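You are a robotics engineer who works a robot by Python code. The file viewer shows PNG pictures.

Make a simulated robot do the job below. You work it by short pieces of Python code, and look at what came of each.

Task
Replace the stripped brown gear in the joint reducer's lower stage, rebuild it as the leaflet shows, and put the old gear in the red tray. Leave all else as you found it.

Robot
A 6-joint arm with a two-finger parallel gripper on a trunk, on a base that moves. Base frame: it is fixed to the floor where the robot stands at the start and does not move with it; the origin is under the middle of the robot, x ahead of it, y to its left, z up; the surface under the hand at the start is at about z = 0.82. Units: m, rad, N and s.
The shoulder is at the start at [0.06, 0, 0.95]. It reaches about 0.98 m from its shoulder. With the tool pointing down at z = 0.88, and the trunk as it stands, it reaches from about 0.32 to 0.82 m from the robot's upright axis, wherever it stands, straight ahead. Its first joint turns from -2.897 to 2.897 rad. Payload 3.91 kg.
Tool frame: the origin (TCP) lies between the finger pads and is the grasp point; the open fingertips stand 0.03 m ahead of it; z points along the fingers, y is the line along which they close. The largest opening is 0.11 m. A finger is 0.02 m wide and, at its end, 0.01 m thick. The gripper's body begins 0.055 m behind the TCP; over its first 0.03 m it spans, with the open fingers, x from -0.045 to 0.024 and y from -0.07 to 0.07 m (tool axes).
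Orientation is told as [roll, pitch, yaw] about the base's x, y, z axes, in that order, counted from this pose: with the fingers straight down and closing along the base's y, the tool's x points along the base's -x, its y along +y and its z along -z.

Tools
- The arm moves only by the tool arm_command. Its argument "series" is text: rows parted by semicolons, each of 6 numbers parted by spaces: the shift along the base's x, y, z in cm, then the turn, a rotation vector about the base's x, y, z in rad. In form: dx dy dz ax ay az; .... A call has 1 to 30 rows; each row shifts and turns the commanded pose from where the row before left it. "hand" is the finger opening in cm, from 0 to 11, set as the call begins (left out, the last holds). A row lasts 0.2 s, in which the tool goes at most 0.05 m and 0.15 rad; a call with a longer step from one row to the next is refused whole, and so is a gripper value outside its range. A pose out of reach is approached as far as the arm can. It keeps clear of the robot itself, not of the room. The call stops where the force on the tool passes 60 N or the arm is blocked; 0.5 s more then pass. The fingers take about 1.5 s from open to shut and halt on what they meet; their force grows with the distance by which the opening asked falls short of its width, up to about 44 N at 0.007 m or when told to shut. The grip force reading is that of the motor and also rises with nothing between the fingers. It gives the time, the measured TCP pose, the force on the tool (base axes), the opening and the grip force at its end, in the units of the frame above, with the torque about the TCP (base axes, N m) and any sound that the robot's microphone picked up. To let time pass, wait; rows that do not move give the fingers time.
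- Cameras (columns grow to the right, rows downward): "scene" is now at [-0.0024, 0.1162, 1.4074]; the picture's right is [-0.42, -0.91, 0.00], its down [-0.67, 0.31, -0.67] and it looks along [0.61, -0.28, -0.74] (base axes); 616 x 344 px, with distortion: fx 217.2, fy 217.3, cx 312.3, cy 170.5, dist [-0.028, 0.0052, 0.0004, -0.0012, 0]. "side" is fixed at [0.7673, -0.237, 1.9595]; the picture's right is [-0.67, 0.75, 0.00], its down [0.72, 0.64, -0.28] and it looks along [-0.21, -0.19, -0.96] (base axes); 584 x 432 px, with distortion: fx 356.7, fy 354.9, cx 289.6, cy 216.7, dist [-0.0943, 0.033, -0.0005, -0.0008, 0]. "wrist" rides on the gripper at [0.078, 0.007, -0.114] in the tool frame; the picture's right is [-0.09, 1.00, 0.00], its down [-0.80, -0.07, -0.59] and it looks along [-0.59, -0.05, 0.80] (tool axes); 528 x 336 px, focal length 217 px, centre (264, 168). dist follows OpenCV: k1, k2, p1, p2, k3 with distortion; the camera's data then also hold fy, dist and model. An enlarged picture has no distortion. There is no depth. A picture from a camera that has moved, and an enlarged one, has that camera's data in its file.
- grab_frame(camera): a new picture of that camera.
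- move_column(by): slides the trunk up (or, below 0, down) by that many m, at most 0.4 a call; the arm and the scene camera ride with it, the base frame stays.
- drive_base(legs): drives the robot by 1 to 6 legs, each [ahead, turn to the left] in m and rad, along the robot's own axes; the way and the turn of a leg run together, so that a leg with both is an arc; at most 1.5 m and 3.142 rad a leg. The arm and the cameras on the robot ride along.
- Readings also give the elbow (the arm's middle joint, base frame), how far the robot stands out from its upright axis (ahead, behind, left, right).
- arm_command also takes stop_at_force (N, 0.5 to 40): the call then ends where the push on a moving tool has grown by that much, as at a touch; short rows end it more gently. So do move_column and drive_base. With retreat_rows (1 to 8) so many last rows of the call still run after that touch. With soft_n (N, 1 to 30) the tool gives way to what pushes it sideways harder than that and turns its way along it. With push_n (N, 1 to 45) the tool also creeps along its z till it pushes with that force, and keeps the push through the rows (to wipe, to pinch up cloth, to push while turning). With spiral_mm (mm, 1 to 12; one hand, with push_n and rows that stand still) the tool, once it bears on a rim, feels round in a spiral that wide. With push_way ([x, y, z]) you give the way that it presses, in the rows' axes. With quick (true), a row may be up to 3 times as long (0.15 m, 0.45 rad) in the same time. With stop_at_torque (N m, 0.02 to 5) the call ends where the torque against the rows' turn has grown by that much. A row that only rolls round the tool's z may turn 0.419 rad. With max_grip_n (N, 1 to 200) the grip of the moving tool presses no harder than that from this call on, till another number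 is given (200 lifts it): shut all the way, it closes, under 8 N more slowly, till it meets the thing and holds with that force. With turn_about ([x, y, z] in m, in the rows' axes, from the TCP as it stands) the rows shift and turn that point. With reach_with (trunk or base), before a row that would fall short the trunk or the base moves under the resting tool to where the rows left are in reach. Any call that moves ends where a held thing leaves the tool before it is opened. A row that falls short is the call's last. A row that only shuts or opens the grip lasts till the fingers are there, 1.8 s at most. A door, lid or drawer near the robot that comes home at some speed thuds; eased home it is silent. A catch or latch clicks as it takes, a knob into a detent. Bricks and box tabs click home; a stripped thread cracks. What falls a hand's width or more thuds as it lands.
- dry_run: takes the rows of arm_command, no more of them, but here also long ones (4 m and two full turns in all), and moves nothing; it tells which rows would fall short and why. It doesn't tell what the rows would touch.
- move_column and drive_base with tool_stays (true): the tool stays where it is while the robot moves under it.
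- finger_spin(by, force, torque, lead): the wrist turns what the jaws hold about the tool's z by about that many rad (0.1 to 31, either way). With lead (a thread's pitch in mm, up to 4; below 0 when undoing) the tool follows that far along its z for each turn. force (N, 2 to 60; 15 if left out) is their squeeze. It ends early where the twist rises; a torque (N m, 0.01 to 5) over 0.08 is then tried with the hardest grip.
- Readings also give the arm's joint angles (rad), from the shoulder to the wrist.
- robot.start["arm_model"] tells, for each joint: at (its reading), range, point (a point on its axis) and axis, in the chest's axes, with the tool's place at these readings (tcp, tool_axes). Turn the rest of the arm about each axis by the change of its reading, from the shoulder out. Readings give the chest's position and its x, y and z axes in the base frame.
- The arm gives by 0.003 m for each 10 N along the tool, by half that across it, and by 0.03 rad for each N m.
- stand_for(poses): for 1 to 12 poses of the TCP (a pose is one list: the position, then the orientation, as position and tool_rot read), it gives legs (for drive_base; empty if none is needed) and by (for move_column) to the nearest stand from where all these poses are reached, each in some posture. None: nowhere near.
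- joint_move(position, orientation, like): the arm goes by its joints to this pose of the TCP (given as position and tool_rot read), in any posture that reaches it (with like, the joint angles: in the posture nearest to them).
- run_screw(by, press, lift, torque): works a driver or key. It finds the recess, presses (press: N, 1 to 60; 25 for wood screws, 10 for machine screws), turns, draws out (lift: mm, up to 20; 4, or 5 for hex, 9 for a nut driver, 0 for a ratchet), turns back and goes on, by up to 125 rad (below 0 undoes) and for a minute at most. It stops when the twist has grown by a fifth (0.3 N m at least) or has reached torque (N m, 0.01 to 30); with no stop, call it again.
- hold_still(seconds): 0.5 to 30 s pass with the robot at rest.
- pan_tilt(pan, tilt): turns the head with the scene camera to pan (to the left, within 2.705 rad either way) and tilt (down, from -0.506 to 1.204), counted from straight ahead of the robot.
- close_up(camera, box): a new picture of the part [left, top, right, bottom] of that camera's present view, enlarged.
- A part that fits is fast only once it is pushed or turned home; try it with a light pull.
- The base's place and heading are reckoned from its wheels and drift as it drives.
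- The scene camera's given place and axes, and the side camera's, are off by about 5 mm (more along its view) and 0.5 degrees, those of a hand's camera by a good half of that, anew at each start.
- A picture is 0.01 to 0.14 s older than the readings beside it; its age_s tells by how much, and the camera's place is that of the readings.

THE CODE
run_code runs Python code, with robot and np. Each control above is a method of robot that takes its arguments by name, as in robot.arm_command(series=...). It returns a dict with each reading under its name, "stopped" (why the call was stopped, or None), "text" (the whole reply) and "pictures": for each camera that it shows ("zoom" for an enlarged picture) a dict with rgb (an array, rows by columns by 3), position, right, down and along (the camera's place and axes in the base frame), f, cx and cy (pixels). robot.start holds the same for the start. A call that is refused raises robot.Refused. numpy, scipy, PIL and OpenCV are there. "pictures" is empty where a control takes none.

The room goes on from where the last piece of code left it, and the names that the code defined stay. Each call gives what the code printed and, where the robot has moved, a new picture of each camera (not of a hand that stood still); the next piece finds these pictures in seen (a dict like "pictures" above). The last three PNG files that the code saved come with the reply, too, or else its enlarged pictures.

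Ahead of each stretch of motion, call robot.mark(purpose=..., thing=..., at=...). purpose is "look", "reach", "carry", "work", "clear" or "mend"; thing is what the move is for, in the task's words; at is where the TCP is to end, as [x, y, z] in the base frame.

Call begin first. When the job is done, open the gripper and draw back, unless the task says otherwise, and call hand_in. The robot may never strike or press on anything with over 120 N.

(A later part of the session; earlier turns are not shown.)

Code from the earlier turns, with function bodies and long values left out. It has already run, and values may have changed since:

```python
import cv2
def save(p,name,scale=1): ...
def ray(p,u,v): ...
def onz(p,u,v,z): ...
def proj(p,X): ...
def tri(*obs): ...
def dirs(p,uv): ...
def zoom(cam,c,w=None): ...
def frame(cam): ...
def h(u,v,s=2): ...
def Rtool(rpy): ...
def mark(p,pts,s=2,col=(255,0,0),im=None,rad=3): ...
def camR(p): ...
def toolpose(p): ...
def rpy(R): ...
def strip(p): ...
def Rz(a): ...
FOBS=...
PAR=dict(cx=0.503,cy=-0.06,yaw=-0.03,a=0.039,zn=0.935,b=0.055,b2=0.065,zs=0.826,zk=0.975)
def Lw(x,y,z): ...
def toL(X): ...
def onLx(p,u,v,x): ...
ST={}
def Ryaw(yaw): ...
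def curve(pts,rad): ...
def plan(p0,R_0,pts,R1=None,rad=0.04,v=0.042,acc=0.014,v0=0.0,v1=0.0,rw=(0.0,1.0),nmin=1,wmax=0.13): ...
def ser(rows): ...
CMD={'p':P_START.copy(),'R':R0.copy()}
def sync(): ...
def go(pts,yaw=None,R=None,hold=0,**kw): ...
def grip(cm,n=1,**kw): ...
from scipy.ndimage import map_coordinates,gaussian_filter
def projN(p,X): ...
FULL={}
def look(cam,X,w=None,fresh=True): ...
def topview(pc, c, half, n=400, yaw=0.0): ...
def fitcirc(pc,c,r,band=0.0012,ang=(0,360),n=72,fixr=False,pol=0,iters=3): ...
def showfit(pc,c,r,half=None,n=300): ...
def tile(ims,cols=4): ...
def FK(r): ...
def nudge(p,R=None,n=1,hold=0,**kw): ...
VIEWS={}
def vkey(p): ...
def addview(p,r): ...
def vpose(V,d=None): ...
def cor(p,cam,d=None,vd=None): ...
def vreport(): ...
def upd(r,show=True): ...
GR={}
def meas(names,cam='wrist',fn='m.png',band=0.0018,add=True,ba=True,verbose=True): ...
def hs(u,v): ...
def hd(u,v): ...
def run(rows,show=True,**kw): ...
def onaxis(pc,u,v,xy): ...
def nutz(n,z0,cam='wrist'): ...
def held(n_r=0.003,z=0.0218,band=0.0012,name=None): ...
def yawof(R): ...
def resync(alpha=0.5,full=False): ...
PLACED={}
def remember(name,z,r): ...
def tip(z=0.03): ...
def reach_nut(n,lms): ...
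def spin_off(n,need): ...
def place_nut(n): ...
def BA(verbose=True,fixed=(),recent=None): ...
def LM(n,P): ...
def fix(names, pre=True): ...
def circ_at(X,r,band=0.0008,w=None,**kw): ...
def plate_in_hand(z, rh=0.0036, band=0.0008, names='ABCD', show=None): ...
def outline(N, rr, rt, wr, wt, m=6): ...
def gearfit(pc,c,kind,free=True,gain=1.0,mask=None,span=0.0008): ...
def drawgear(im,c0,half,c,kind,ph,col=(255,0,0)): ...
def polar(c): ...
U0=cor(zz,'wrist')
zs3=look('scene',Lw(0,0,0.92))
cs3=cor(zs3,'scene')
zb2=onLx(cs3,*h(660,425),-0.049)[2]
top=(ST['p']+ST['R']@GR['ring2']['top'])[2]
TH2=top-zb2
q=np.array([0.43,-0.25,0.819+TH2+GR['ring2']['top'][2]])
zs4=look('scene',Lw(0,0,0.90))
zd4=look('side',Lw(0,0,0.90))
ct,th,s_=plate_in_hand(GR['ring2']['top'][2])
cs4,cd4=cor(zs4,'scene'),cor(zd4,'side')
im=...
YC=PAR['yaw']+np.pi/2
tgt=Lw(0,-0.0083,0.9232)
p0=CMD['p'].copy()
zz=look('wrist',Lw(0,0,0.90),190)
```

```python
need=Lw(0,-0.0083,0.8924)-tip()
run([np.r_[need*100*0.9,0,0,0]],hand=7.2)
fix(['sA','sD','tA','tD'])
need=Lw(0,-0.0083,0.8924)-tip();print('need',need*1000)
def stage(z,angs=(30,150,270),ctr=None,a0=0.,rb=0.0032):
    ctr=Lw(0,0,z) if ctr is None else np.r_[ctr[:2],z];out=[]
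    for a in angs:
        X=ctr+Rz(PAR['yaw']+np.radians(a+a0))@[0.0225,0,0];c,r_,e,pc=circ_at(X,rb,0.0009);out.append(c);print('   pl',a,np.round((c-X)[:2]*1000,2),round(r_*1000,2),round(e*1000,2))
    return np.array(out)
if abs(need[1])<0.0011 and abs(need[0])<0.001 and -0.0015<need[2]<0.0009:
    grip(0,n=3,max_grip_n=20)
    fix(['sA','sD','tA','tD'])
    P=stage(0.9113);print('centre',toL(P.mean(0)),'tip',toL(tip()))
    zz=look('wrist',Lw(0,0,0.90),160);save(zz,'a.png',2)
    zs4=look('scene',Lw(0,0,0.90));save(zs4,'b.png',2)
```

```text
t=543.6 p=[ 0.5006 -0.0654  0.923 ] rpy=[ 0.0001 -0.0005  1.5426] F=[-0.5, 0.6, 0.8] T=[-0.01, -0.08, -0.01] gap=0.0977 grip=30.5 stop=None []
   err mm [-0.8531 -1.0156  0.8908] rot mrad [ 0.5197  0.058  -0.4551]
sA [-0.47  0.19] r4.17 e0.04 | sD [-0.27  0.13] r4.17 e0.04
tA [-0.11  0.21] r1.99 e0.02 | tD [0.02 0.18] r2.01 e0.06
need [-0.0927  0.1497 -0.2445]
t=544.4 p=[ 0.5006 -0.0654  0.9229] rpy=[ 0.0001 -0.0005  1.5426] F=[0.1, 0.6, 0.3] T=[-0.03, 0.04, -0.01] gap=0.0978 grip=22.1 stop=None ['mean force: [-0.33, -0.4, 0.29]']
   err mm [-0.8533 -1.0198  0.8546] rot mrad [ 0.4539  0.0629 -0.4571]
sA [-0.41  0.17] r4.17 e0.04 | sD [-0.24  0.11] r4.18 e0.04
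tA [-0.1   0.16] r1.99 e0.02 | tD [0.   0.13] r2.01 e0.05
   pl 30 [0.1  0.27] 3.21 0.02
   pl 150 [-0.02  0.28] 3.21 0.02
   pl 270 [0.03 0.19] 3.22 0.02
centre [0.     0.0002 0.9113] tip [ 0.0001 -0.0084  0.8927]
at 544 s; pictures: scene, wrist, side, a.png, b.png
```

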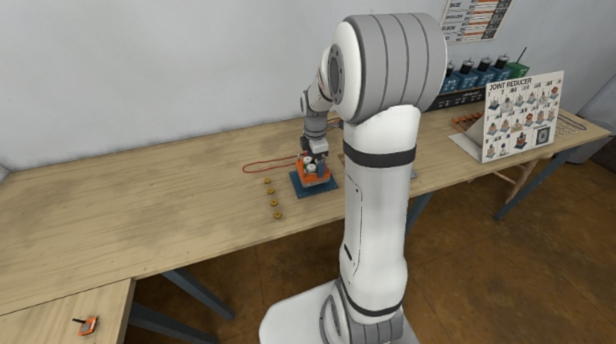

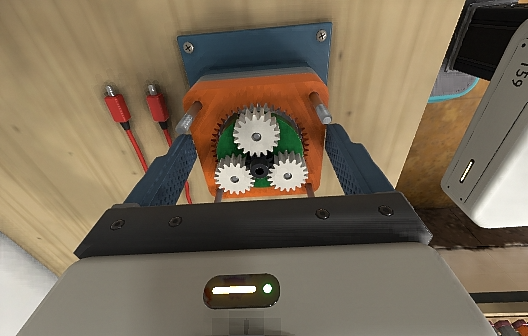

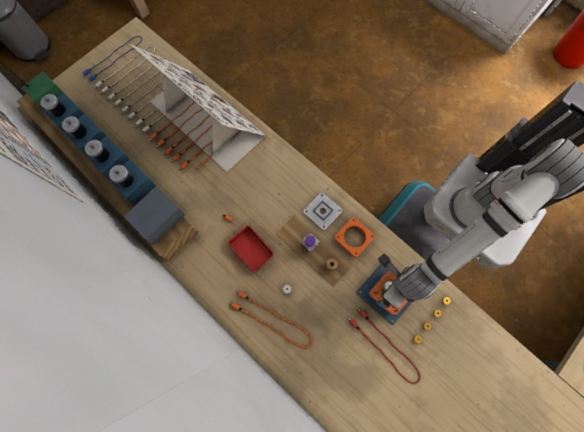

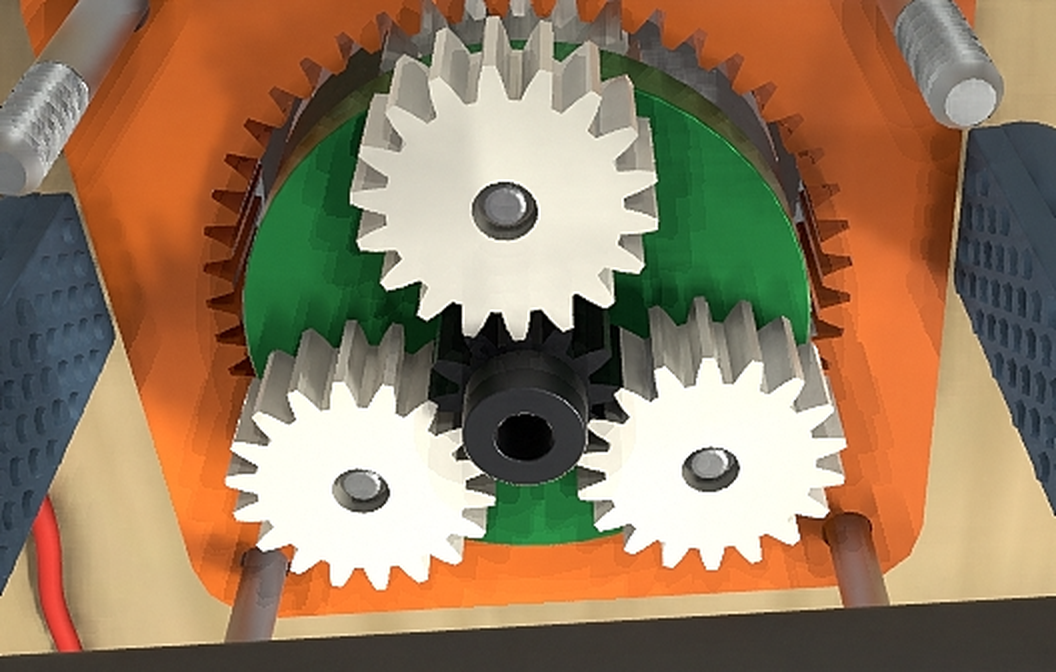

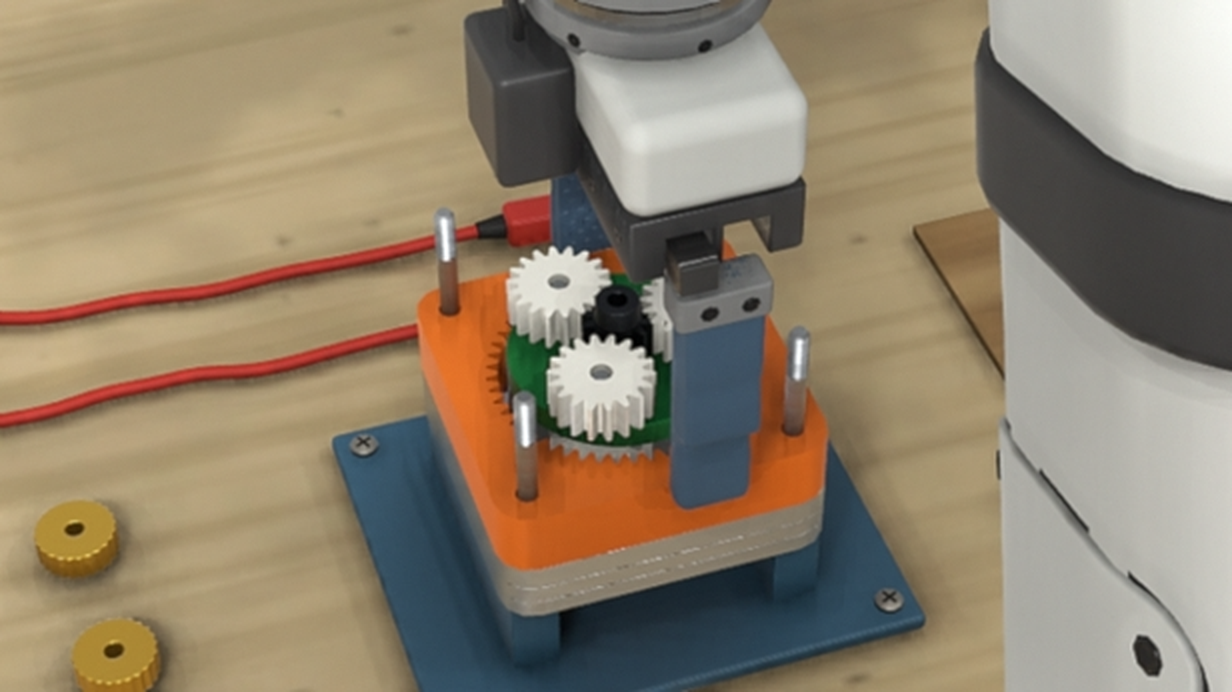

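```python
pc=cor(zz,'wrist')
def ontool(pc,u,v,axis,val):
    o,d=ray(pc,u,v);o=ST['R'].T@(o-ST['p']);d=ST['R'].T@d;return o+d*(val-o[axis])/d[axis]
g=0.0978/2
fa=look('wrist',ST['p']+ST['R']@[0,-g,0.028],fresh=False);fb=look('wrist',ST['p']+ST['R']@[0,g,0.028],fresh=False)
for p,s,fn in ((fa,-1,'a.png'),(fb,1,'b.png')):
    pc=cor(p,'wrist');im=mark(pc,[ST['p']+ST['R']@np.array([x,s*g,0.03]) for x in np.linspace(-0.01,0.01,5)],2,(255,0,0),None,2)
    im=mark(pc,[Lw(-s*0.049,y,0.8915) for y in np.linspace(-0.04,0.04,17)],2,(0,255,255),im,2);save(im,fn)
pc=cor(zz,'wrist')
for z in (0.8905,0.8915,0.8925,0.8935):
    c,ph,s=gearfit(pc,Lw(0,0,z),'ringgap',mask=lambda p:(p[:,1]<PAR['cy']-0.002));print(z,toL(c),ph,s)
# start-view fingertip corners on their inner planes
V0=sorted(VIEWS.values(),key=lambda V:V['t'])[0];t0_,R0_=vpose(V0)
for cam,p,X,uv,s in FOBS:
    o,d=ray(cor(p,'wrist'),*uv);o=R0_.T@(o-t0_);d=R0_.T@d;print(X,o+d*(X[1]-o[1])/d[1])
```

```text
0.8905 [0.0003 0.0008 0.8905] 3.5591951779234927 0.5041757638364323
0.8915 [0.0001 0.0003 0.8915] 3.6312994877650295 0.4968697873027875
0.8925 [-0.     -0.0002  0.8925] 3.59975394770206 0.4379679791772755
0.8935 [-0.0003 -0.0007  0.8935] 3.648963242838459 0.3657571311228421
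[ 0.01   -0.0549  0.03  ] [ 0.0104 -0.0549  0.0292]
[-0.01   -0.0549  0.03  ] [-0.0087 -0.0549  0.029 ]
[0.01   0.0549 0.03  ] [0.0111 0.0549 0.0278]
[-0.01    0.0549  0.03  ] [-0.0078  0.0549  0.0279]
at 544 s; pictures: a.png, b.png
```

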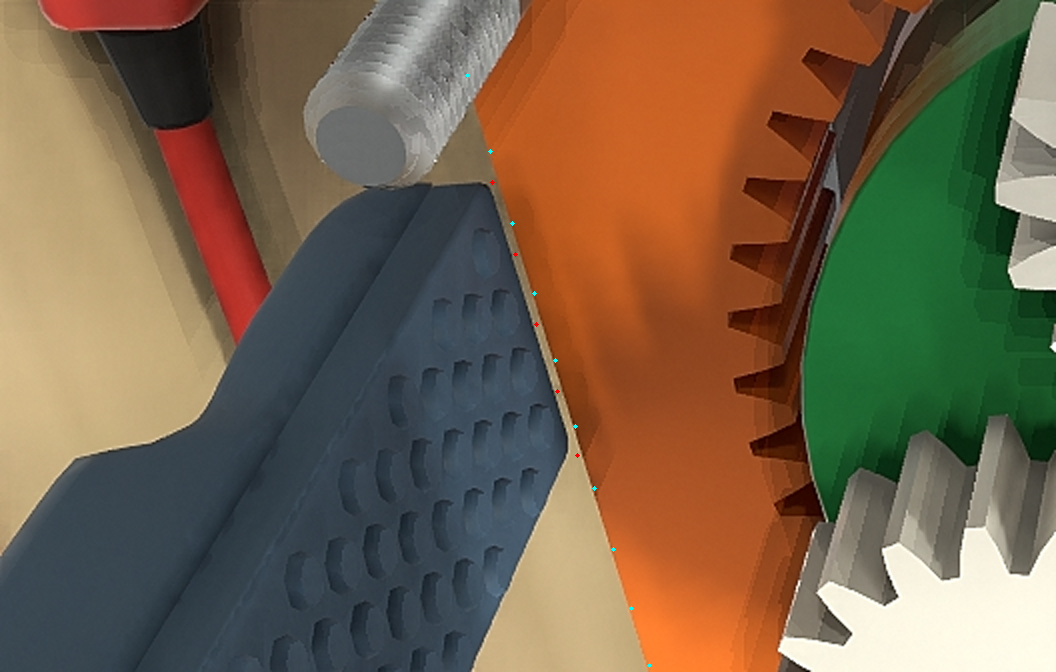

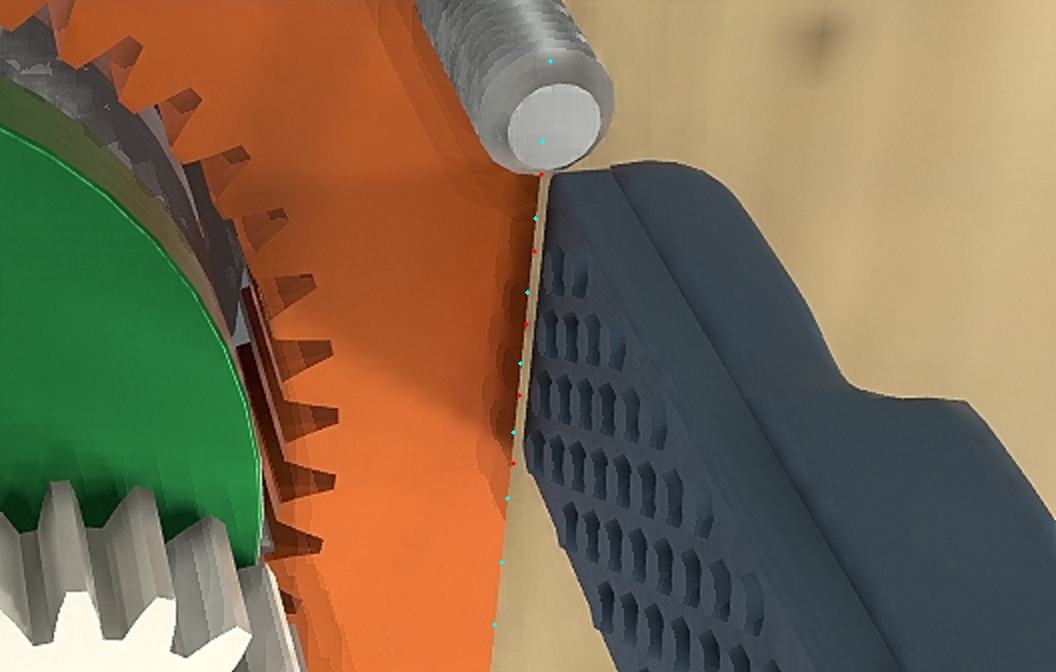

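```python
g=0.1098/2+0.0005
FOBS[:]=[(c,p,np.array([X[0],np.sign(X[1])*g,X[2]]),uv,s) for c,p,X,uv,s in FOBS];BA()
robot.mark(purpose="mend",thing="green carrier with its planets",at=(ST['p']+[0,0,0.0016]).tolist())
run([np.zeros(6),[0,0,0.16,0,0,0]],hand=10.2)
fix(['sA','sD','tA','tD']);print('tip',toL(tip()))
robot.mark(purpose="reach",thing="green carrier with its planets",at=ST['p'].tolist())
grip(0,n=3,max_grip_n=20)
fix(['sA','sD','tA','tD'])
P=stage(0.9113);print('centre',toL(P.mean(0)),'tip',toL(tip()))
zz=look('wrist',Lw(0,0,0.90),160);save(zz,'a.png',2)
zs4=look('scene',Lw(0,0,0.90));save(zs4,'b.png',2)
```

```text
wrist [ 0.0029 -0.0027 -0.0008 -0.0003  0.0071 -0.0082] +- [0.0001 0.0003 0.0004 0.0008 0.0007 0.0008]
side [-0.0007 -0.      0.0022  0.0012  0.0035 -0.0017] +- [0.0026 0.0024 0.0016 0.0021 0.0023 0.0016]
scene [-0.002  -0.0054 -0.0058 -0.0002 -0.0031  0.0029] +- [0.0017 0.002  0.0015 0.0026 0.0023 0.0018]
{'cx': (0.501, 0.0001), 'cy': (-0.0572, 0.0001), 'yaw': (-0.0278, 0.0009), 'a': (0.039, 0.0), 'zn': (0.934, 0.0004), 'b': (0.056, 0.0001), 'b2': (0.066, 0.0001), 'zs': (0.8266, 0.0004), 'zk': (0.976, 0.0011), 'H1x': (0.5482, 0.0004), 'H1y': (-0.344, 0.0004), 'H1z': (0.8427, 0.0006), 'H2x': (0.5508, 0.0003), 'H2y': (-0.2488, 0.0002), 'H2z': (0.8549, 0.0005), 'A@1z': (0.937, 0.0005), 'nBx': (0.4461, 0.001), 'nBy': (0.0999, 0.0054), 'nBz': (0.8331, 0.0084), 'nCx': (0.4991, 0.0002), 'nCy': (0.0995, 0.0003), 'nCz': (0.832, 0.0007), 'nDx': (0.5499, 0.0005), 'nDy': (0.1006, 0.0005), 'nDz': (0.8318, 0.001), 'zt': (0.9302, 0.0004)}
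rms 0.2761518114571884 []
t=545.6 p=[ 0.5017 -0.066   0.9241] rpy=[ 0.0012 -0.0014  1.5438] F=[0.3, 0.6, 0.5] T=[0.01, -0.01, 0.03] gap=0.1017 grip=0.0 stop=None []
   err mm [ 0.2433 -1.5754  0.4486] rot mrad [1.4255 1.1453 0.7289]
sA [ 0.38 -0.38] r4.19 e0.03 | sD [ 0.86 -0.31] r4.19 e0.04
tA [0.   0.09] r2.00 e0.02 | tD [0.25 0.09] r2.01 e0.04
tip [ 0.0003 -0.0084  0.8934]
t=548.5 p=[ 0.5016 -0.0657  0.9243] rpy=[ 0.0022 -0.0012  1.5435] F=[-0.5, -0.1, 0.9] T=[0.0, 0.01, -0.03] gap=0.0632 grip=17.0 stop=None ['mean force: [0.0, -0.05, 0.11]']
   err mm [ 0.1447 -1.2767  0.6218] rot mrad [1.2813 2.1867 0.3886]
sA [ 0.18 -0.5 ] r4.17 e0.05 | sD [ 0.25 -0.48] r4.17 e0.04
tA [ 0.15 -0.04] r1.98 e0.02 | tD [ 0.21 -0.1 ] r1.99 e0.02
   pl 30 [0.78 0.89] 3.23 0.02
   pl 150 [0.4  0.97] 3.23 0.02
   pl 270 [0.42 0.68] 3.23 0.02
centre [0.0005 0.0009 0.9113] tip [ 0.0004 -0.008   0.8942]
at 549 s; pictures: scene, wrist, side, a.png, b.png
```

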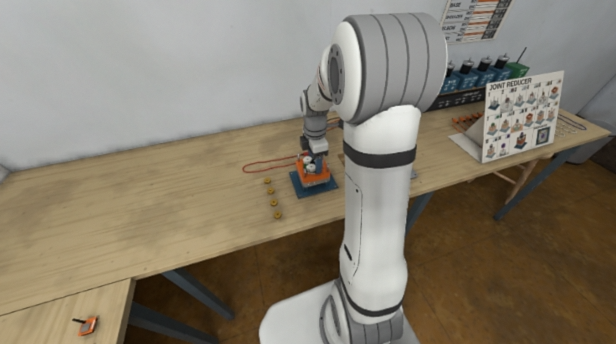

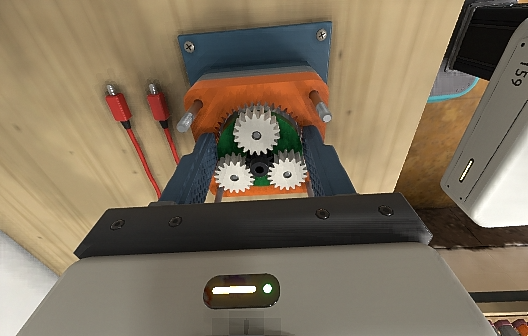

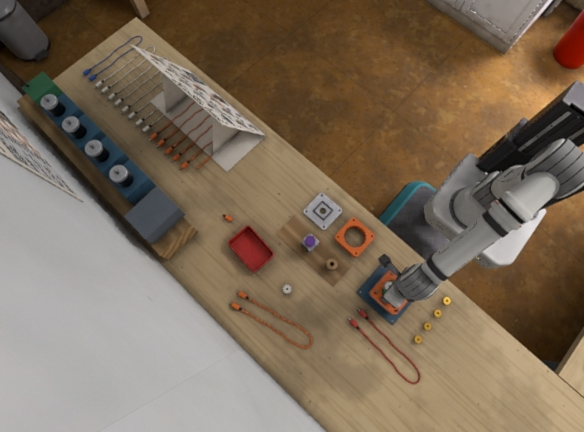

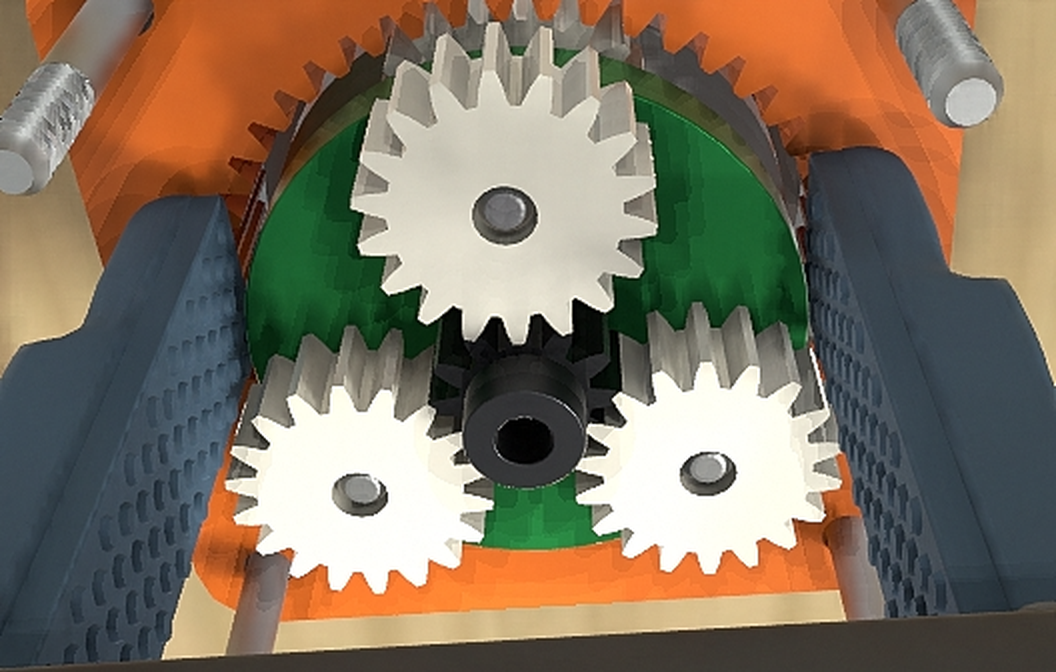

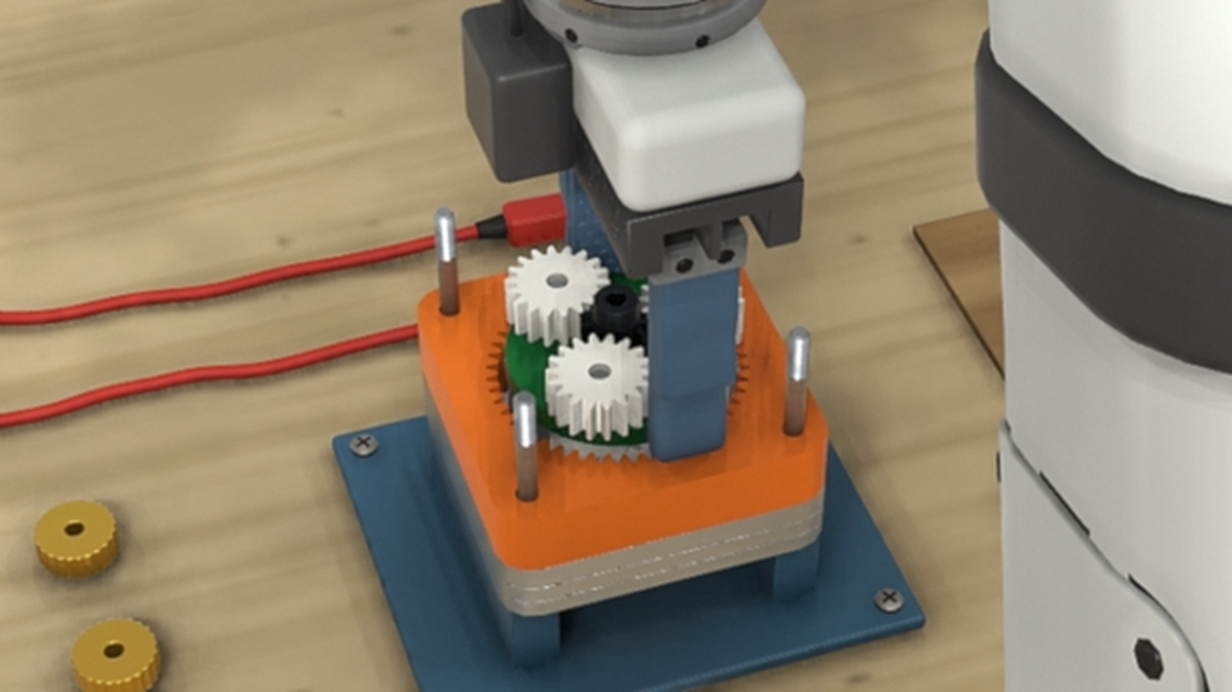

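```python
def Z(z): return z+PAR['zt']-0.9296
P=stage(Z(0.9113));cc=P.mean(0);print(toL(cc))
GR['car']=dict(V=VIEWS[vkey(ST['w'])],top=ST['R'].T@(cc-ST['p']),pl=[ST['R'].T@(c-ST['p']) for c in P]);print(GR['car']['top'])
robot.mark(purpose="carry",thing="green carrier with its planets",at=[0.50,0.185,0.85])
r=run([[0,0,0.3,0,0,0]]*2+[[0,0,0.5,0,0,0]]*4,stop_at_force=7)
def car_in_hand():
    FULL['wrist']=frame('wrist');out=[]
    for q in GR['car']['pl']:
        X=ST['p']+ST['R']@q;c,r_,e,pc=circ_at(X,0.0032,0.0009);o=ST['R'].T@(c-ST['p']);out.append(o);print('   pl',np.round((o-q)*1000,2),round(r_*1000,2),round(e*1000,2))
    return np.array(out)
car_in_hand()
zz=look('wrist',Lw(0,0,0.905),180);save(zz,'a.png',2)
zs4=look('scene',Lw(0,0,0.90));save(zs4,'b.png',2)
```

```text
pl 30 [0.62 0.4 ] 3.21 0.02
   pl 150 [0.44 0.47] 3.21 0.02
   pl 270 [0.36 0.35] 3.22 0.02
[0.0005 0.0004 0.9119]
[-0.0084 -0.0001  0.0123]
t=550.1 p=[ 0.5013 -0.066   0.9494] rpy=[0.0007 0.0002 1.5432] F=[0.4, 0.0, -1.2] T=[-0.03, 0.02, -0.02] gap=0.0632 grip=16.6 stop=None []
   err mm [-0.1139 -1.5443 -0.2764] rot mrad [-0.2009  0.669   0.1507]
   pl [-0. -0. -0.] 3.21 0.02
   pl [ 0. -0. -0.] 3.21 0.02
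   pl [ 0. -0. -0.] 3.22 0.02
at 550 s; pictures: scene, wrist, side, a.png, b.png
```

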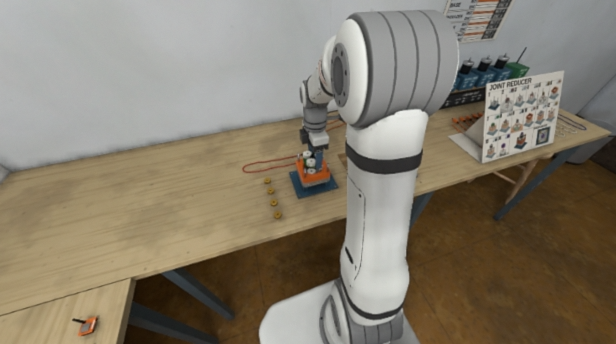

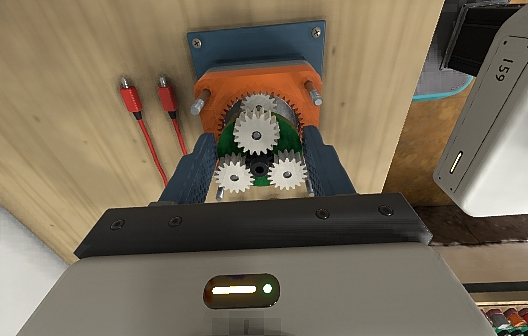

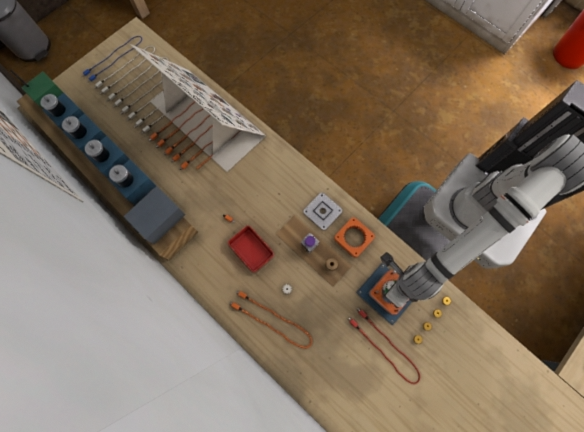

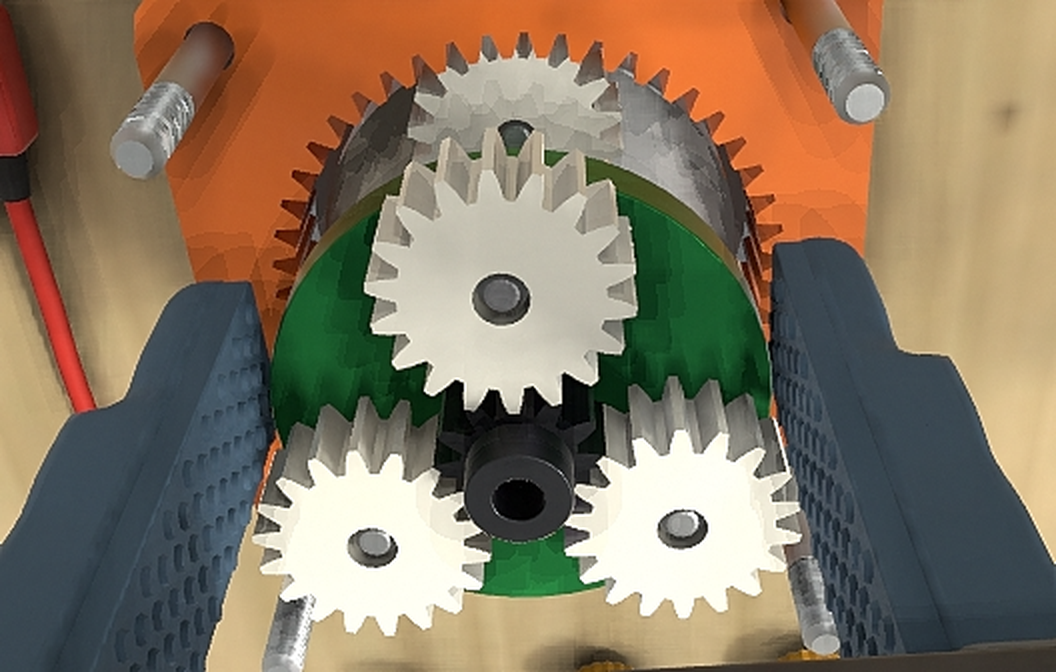

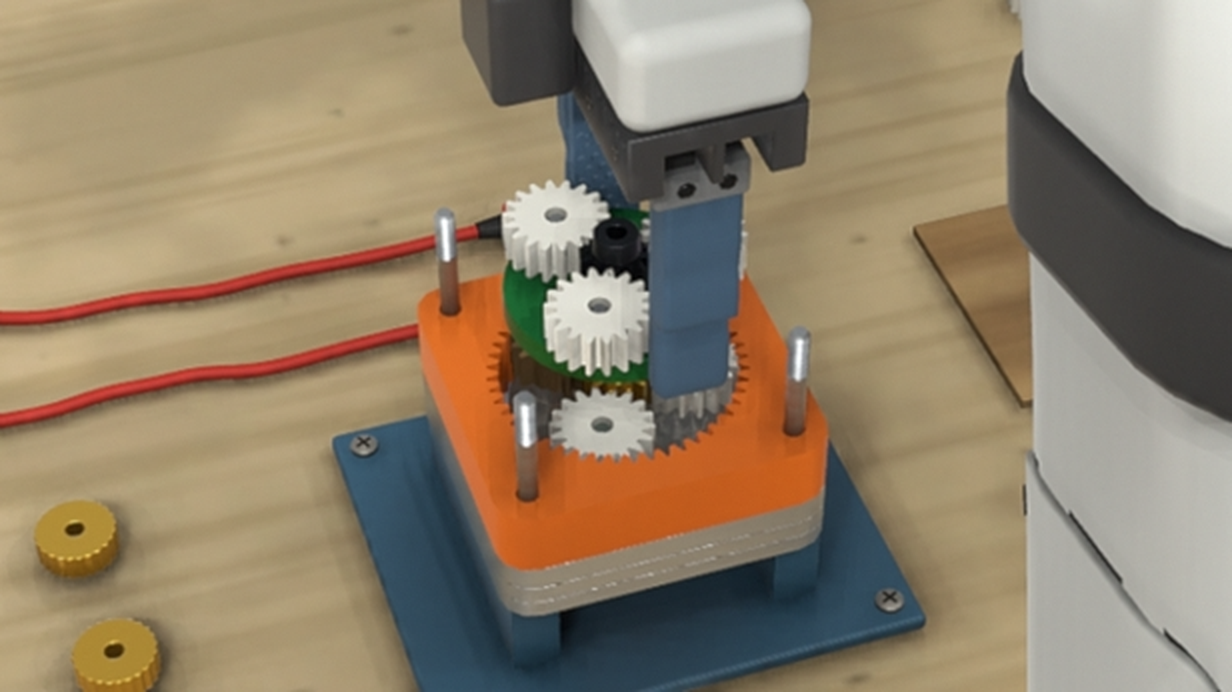

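```python
ZTAB=Z(0.8185)
resync(0.4);p0=CMD['p'].copy();q=np.array([0.50,0.18,ZTAB+0.0308])
go([[p0[0],p0[1],0.982],[q[0],q[1],0.982],q+[0,0,0.006]],rad=[0.015,0.07],yaw=YC,v=0.036,acc=0.010)
r=run([[0,0,-0.2,0,0,0]]*6,stop_at_force=3)
fix(['nA','nB','nC','nD','sB','sC'])
print(car_in_hand().mean(0),ST['p'])
zs5=look('scene',ST['p']+[0,0,-0.02]);save(zs5,'a.png',2)
zd5=look('side',Lw(0,0,0.89));save(zd5['rgb'][50:382,126:458],'b.png',3)
```

```text
t=553.3 p=[0.5003 0.1794 0.8572] rpy=[0.0016 0.0008 1.5423] F=[0.5, -0.3, -0.7] T=[-0.03, -0.01, 0.02] gap=0.0632 grip=17.1 stop=None []
   err mm [ 0.346  -0.5723  1.3252] rot mrad [-0.7439  1.6587 -0.7523]
t=554.8 p=[0.4999 0.1804 0.8506] rpy=[ 0.0019 -0.0004  1.543 ] F=[0.1, -0.4, -1.5] T=[-0.02, -0.06, 0.0] gap=0.0632 grip=17.1 stop=stopped in row 5: the force on the tool changed by as much as was asked; the commanded pose now lies on the row's line, as far along as the tool got ["stopped in row 5: the force on the tool changed by as much as was asked; the commanded pose now lies on the row's line, as far along as the tool got"]
   err mm [-0.0784  0.3556  0.    ] rot mrad [ 0.4956  1.8685 -0.0594]
nC(BAD) [-0.72  0.16] r2.45 e0.09 | nD [-0.36  0.  ] r2.99 e0.02
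   pl [0.13 0.41 0.  ] 3.21 0.02
   pl [0.26 0.4  0.  ] 3.21 0.02
   pl [-0.01  0.    0.  ] 3.22 0.02
[-0.0083  0.0002  0.0123] [0.5001 0.1803 0.8507]
at 555 s; pictures: scene, wrist, side, a.png, b.png
```

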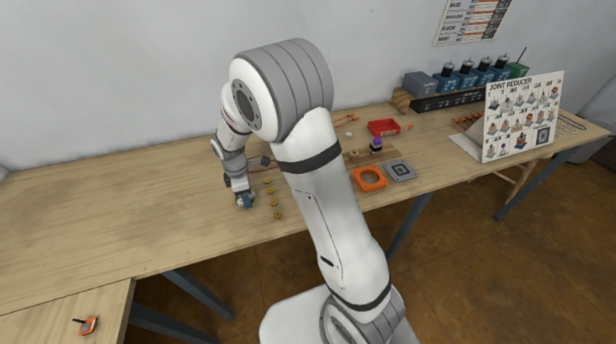

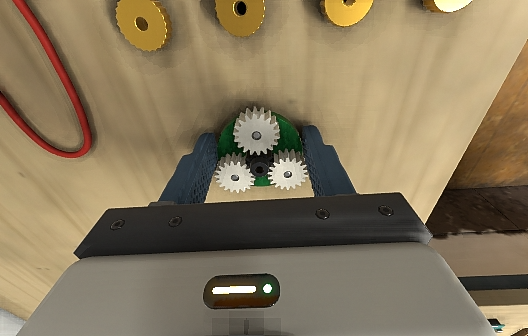

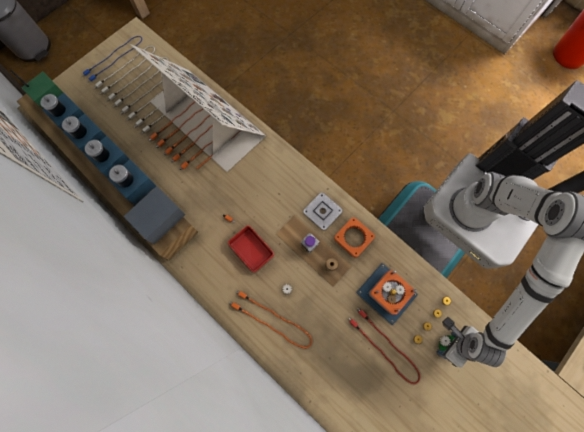

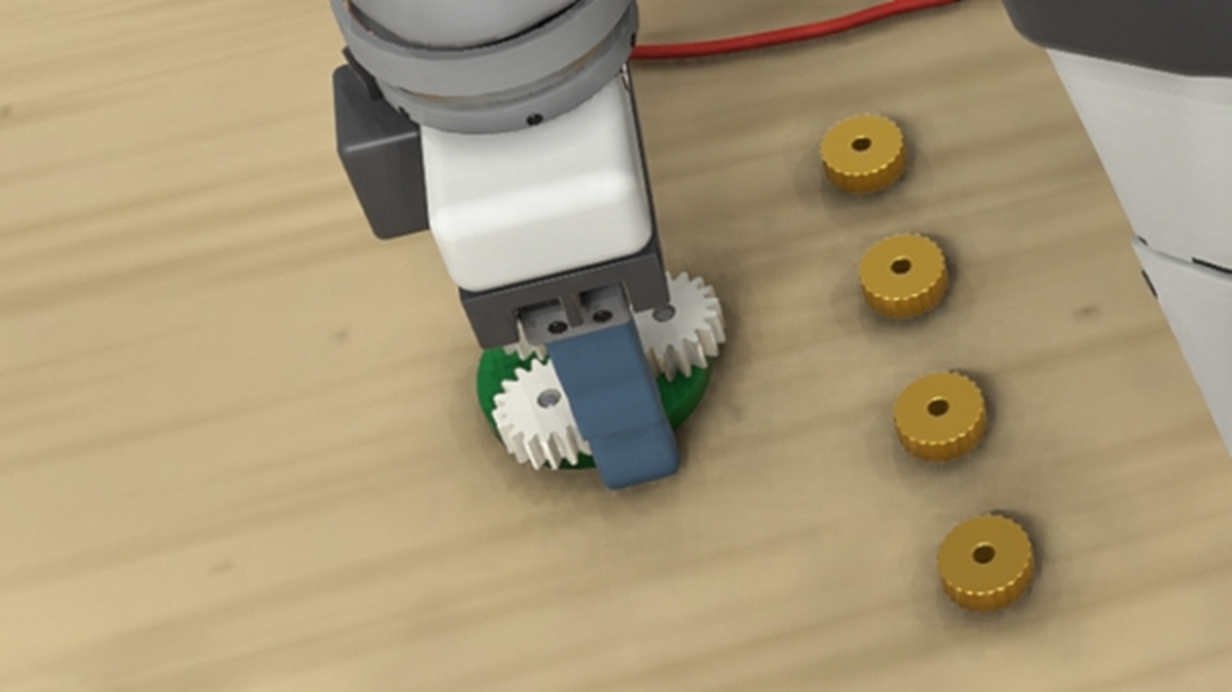

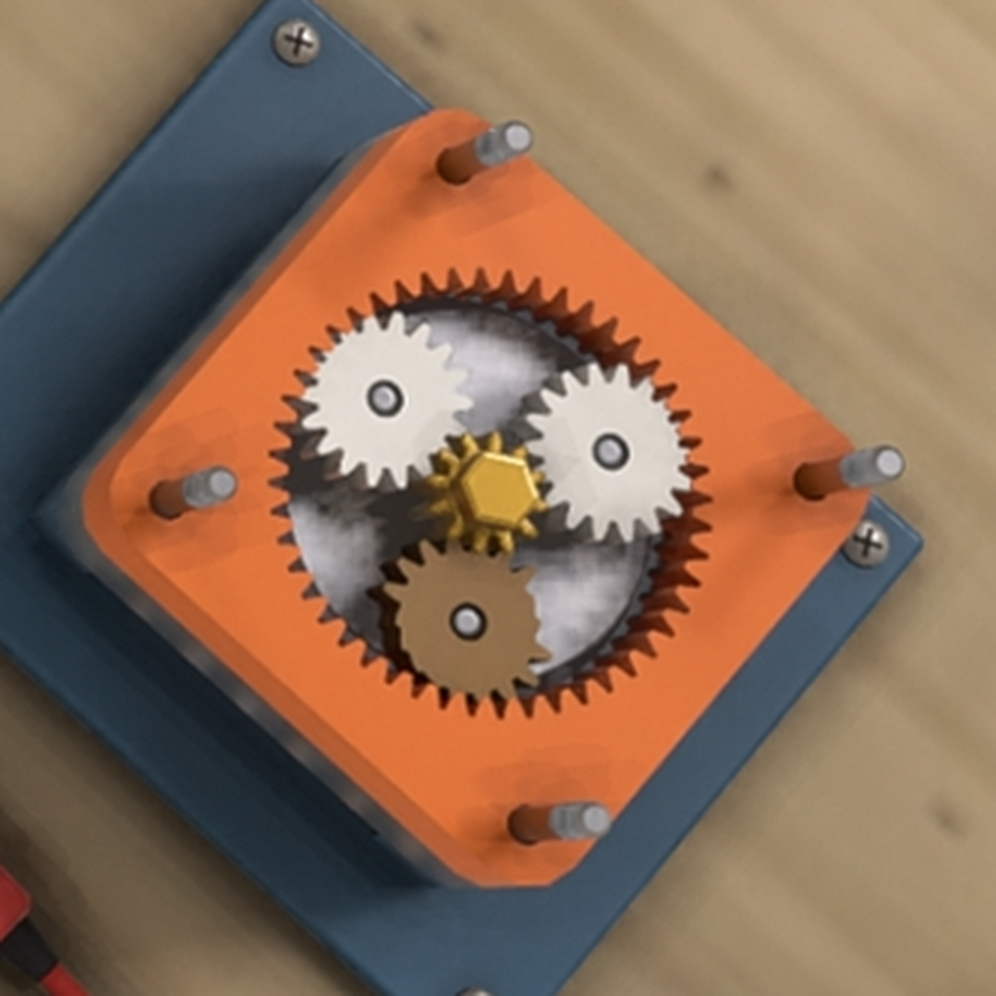

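```python
robot.mark(purpose="clear",thing="green carrier with its planets",at=(ST['p']+[0,0,0.03]).tolist())
grip(7.4)
fix(['nD'])
P=car_in_hand();PLACED['car']=dict(p=ST['p'].copy(),R=ST['R'].copy(),cmd=CMD['p'].copy(),pl=[ST['p']+ST['R']@o for o in P])
tgt=Lw(0,0,Z(0.909))
robot.mark(purpose="reach",thing="lower ring",at=tgt.tolist())
resync(0.4);p0=CMD['p'].copy()
go([[p0[0],p0[1],0.982],[tgt[0],tgt[1],0.982],tgt],rad=[0.08,0.025],yaw=YC,hand=11)
fix(['sA','sD','tA','tD'])
print('need',(Lw(0,0,Z(0.879))-tip())*1000,rpy(ST['R']),YC)
zz=look('wrist',Lw(0,0,0.89),150);save(zz,'a.png',2);L0=zz
save(topview(cor(zz,'wrist'),Lw(0,0,Z(0.8903)),0.045,900,PAR['yaw']),'b.png')
```

```text
t=555.6 p=[0.4999 0.1803 0.8504] rpy=[ 0.0021 -0.0004  1.543 ] F=[-0.3, 0.0, -0.1] T=[0.04, -0.02, 0.03] gap=0.0743 grip=0.0 stop=None ['mean force: [0.09, -0.07, -0.38]']
   err mm [-0.0766  0.3132 -0.1694] rot mrad [ 0.4432  2.1053 -0.0657]
nD [-0.51 -0.15] r3.00 e0.02
   pl [0.25 0.51 0.  ] 3.21 0.02
   pl [0.37 0.45 0.  ] 3.21 0.02
   pl [0.11 0.08 0.  ] 3.21 0.02
t=558.7 p=[ 0.5018 -0.0568  0.9081] rpy=[0.0018 0.0004 1.5427] F=[-0.2, -0.4, -0.5] T=[-0.02, 0.0, 0.04] gap=0.1098 grip=0.1 stop=None []
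   err mm [ 0.7656  0.4264 -1.5408] rot mrad [-0.3906  1.7893 -0.3235]
sA [0.22 0.27] r4.18 e0.04 | sD [0.31 0.2 ] r4.17 e0.04
tA [0.02 0.1 ] r1.98 e0.02 | tD [0.02 0.06] r1.99 e0.02
need [-0.4448 -0.1614  1.6737] [0.0017 0.0002 1.543 ] 1.5430632104174702
at 559 s; pictures: scene, wrist, side, a.png, b.png
```

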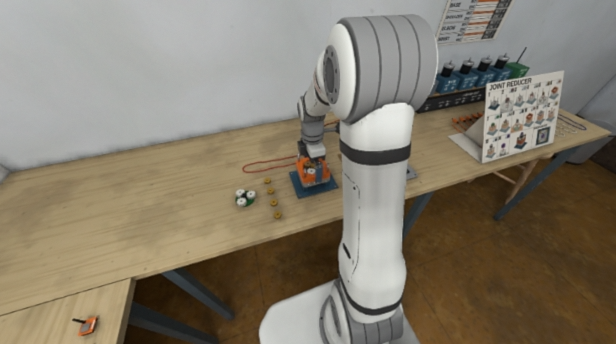

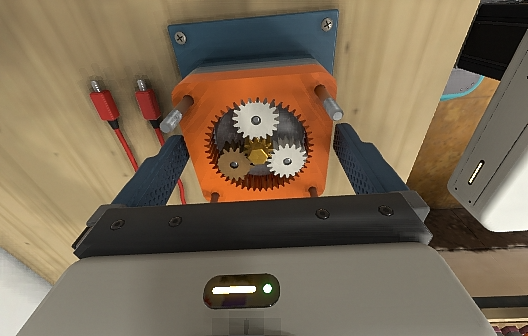

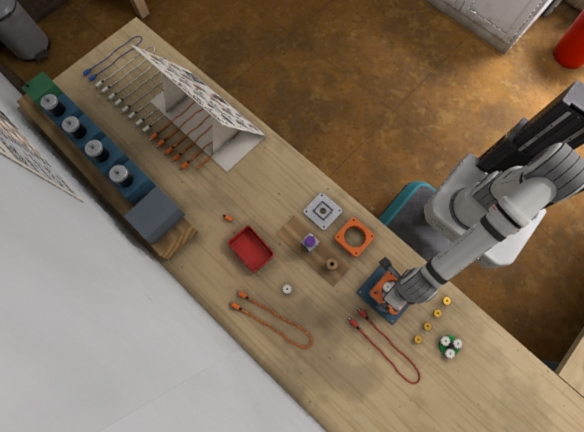

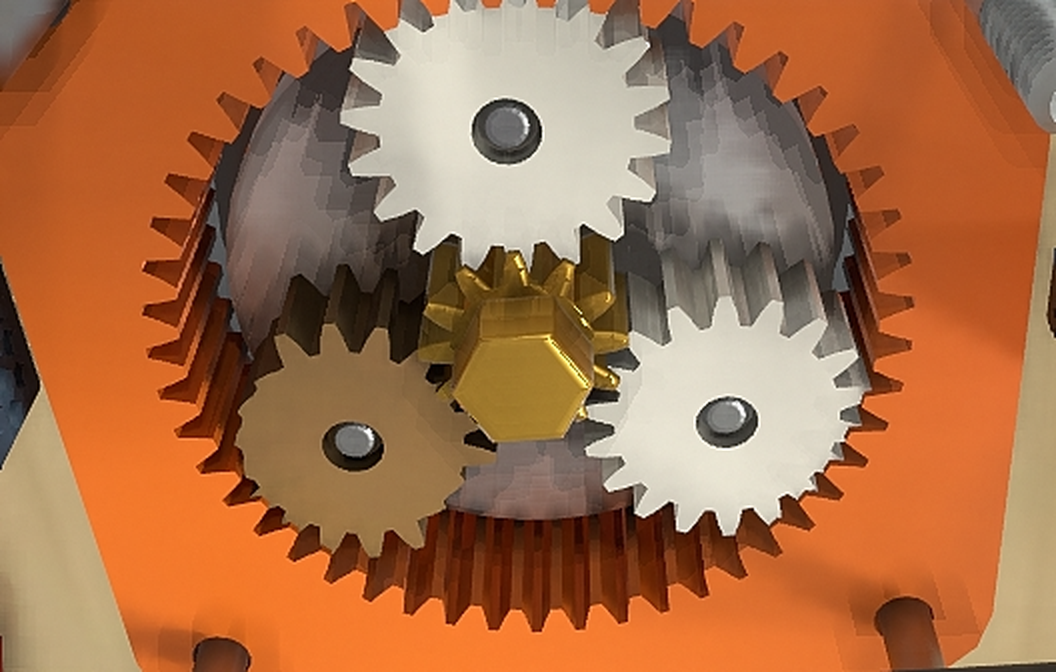

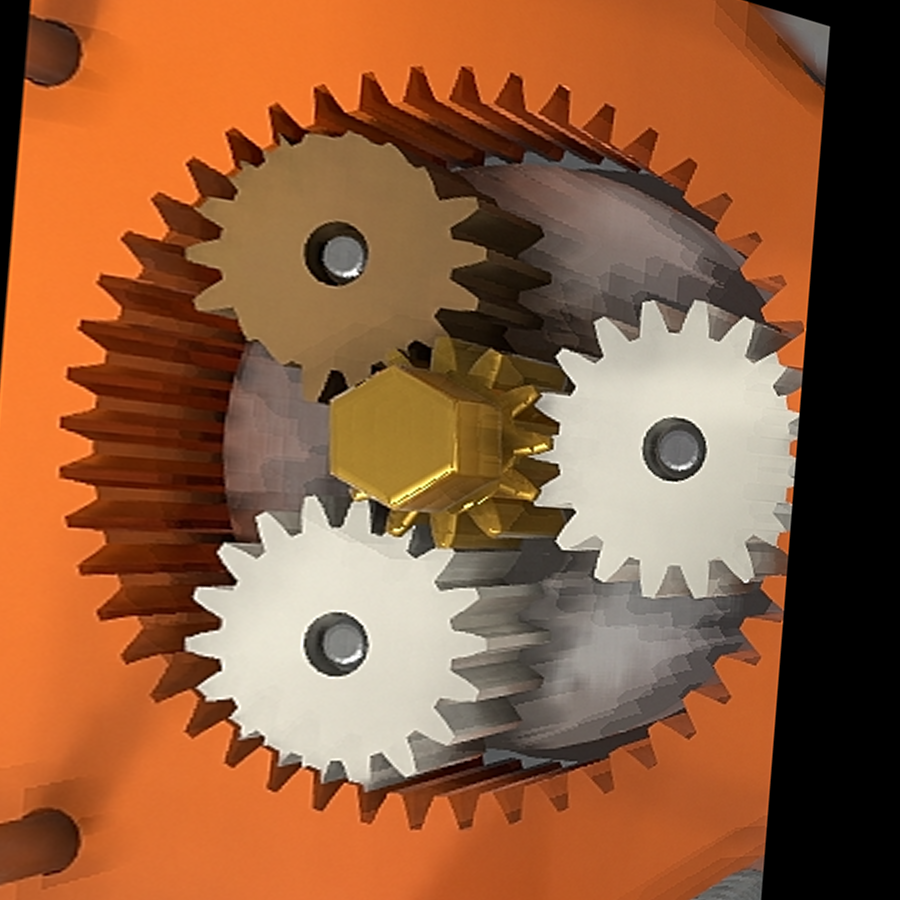

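```python
FULL['wrist']=frame('wrist')
for z in (0.8898,0.8903,0.8908):
    P=stage(Z(z));print(z,toL(P.mean(0)),[np.round(polar(c),2) for c in P])
for z in (0.888,0.889,0.890):
    P=stage(Z(z),rb=0.0017);print('pins',z,toL(P.mean(0)))
robot.mark(purpose="reach",thing="lower ring",at=ST['p'].tolist())
grip(0,n=3,max_grip_n=30)
fix(['sA','sD','tA','tD'])
GR['ring1']=dict(V=VIEWS[vkey(ST['w'])],top=ST['R'].T@(Lw(0,0,Z(0.8915))-ST['p']));print(GR['ring1']['top'])
robot.mark(purpose="carry",thing="lower ring",at=[0.47,0.30,0.856])
r=run([[0,0,0.5,0,0,0]]*13,stop_at_force=12)
fix(['sA','sD'])
ct,th,s_=plate_in_hand(GR['ring1']['top'][2],rh=0.00335)
zs3=look('scene',Lw(0,0,0.90));save(zs3,'a.png',2)
```

```text
pl 30 [0.22 0.52] 3.22 0.02
   pl 150 [-0.02  0.54] 3.22 0.01
   pl 270 [0.07 0.33] 3.23 0.02
0.8898 [0.0001 0.0005 0.8904] [array([22.95, 30.87]), array([ 22.81, 148.87]), array([ 22.17, -89.83])]
   pl 30 [0.11 0.17] 3.2 0.02
   pl 150 [0.01 0.19] 3.21 0.02
   pl 270 [0.03 0.1 ] 3.21 0.02
0.8903 [0.     0.0002 0.8909] [array([22.67, 30.25]), array([ 22.59, 149.58]), array([ 22.39, -89.92])]
   pl 30 [-0.02 -0.18] 3.19 0.02
   pl 150 [ 0.04 -0.17] 3.2 0.02
   pl 270 [-0.01 -0.12] 3.2 0.01
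0.8908 [ 0.     -0.0002  0.8914] [array([22.4 , 29.62]), array([ 22.38, 150.31]), array([ 22.62, -90.02])]
   pl 30 [0.38 1.05] 2.04 0.03
   pl 150 [0.18 0.84] 2.3 0.07
   pl 270 [0.52 0.34] 2.5 0.08
pins 0.888 [0.0003 0.0008 0.8886]
   pl 30 [0.15 0.37] 2.01 0.03
   pl 150 [0.26 0.15] 2.29 0.06
   pl 270 [0.06 0.28] 2.03 0.06
pins 0.889 [0.0001 0.0003 0.8896]
   pl 30 [-0.09 -0.32] 2.0 0.03
   pl 150 [ 0.03 -0.35] 2.02 0.06
   pl 270 [-0. -0.] 2.12 0.06
pins 0.89 [-0.     -0.0002  0.8906]
t=560.3 p=[ 0.5016 -0.0568  0.9074] rpy=[ 0.001  -0.      1.5436] F=[-0.3, 0.3, -0.9] T=[0.09, 0.05, -0.01] gap=0.0972 grip=29.2 stop=None ['mean force: [-0.21, 0.0, 0.67]']
   err mm [ 0.577   0.4246 -2.2671] rot mrad [0.0369 1.0155 0.5157]
sA [0.08 0.28] r4.17 e0.04 | sD [0.07 0.29] r4.18 e0.04
tA [-0.07  0.02] r1.98 e0.02 | tD [-0.09  0.04] r1.99 e0.02
[0.0001 0.0006 0.0152]
t=563.4 p=[ 0.5015 -0.0569  0.9754] rpy=[0.0009 0.0003 1.5429] F=[0.2, 0.3, -0.4] T=[0.01, -0.02, 0.02] gap=0.0972 grip=29.1 stop=None []
   err mm [0.4163 0.2439 0.7581] rot mrad [-0.2696  0.9324 -0.1465]
sA [ 0.16 -0.26] r4.15 e0.04 | sD [ 0.1  -0.31] r4.17 e0.04
   A [-0.02  0.05 -0.  ] 3.35 0.02
   B [-0.04  0.14 -0.  ] 3.35 0.02
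   C [-0.08  0.07 -0.  ] 3.34 0.02
   D [-0.11 -0.02 -0.  ] 3.33 0.02
  centre [-0.0619  0.0611] turn 0.0004337240392680087 scale 1.0010072656940272
at 563 s; pictures: scene, wrist, side, a.png
```

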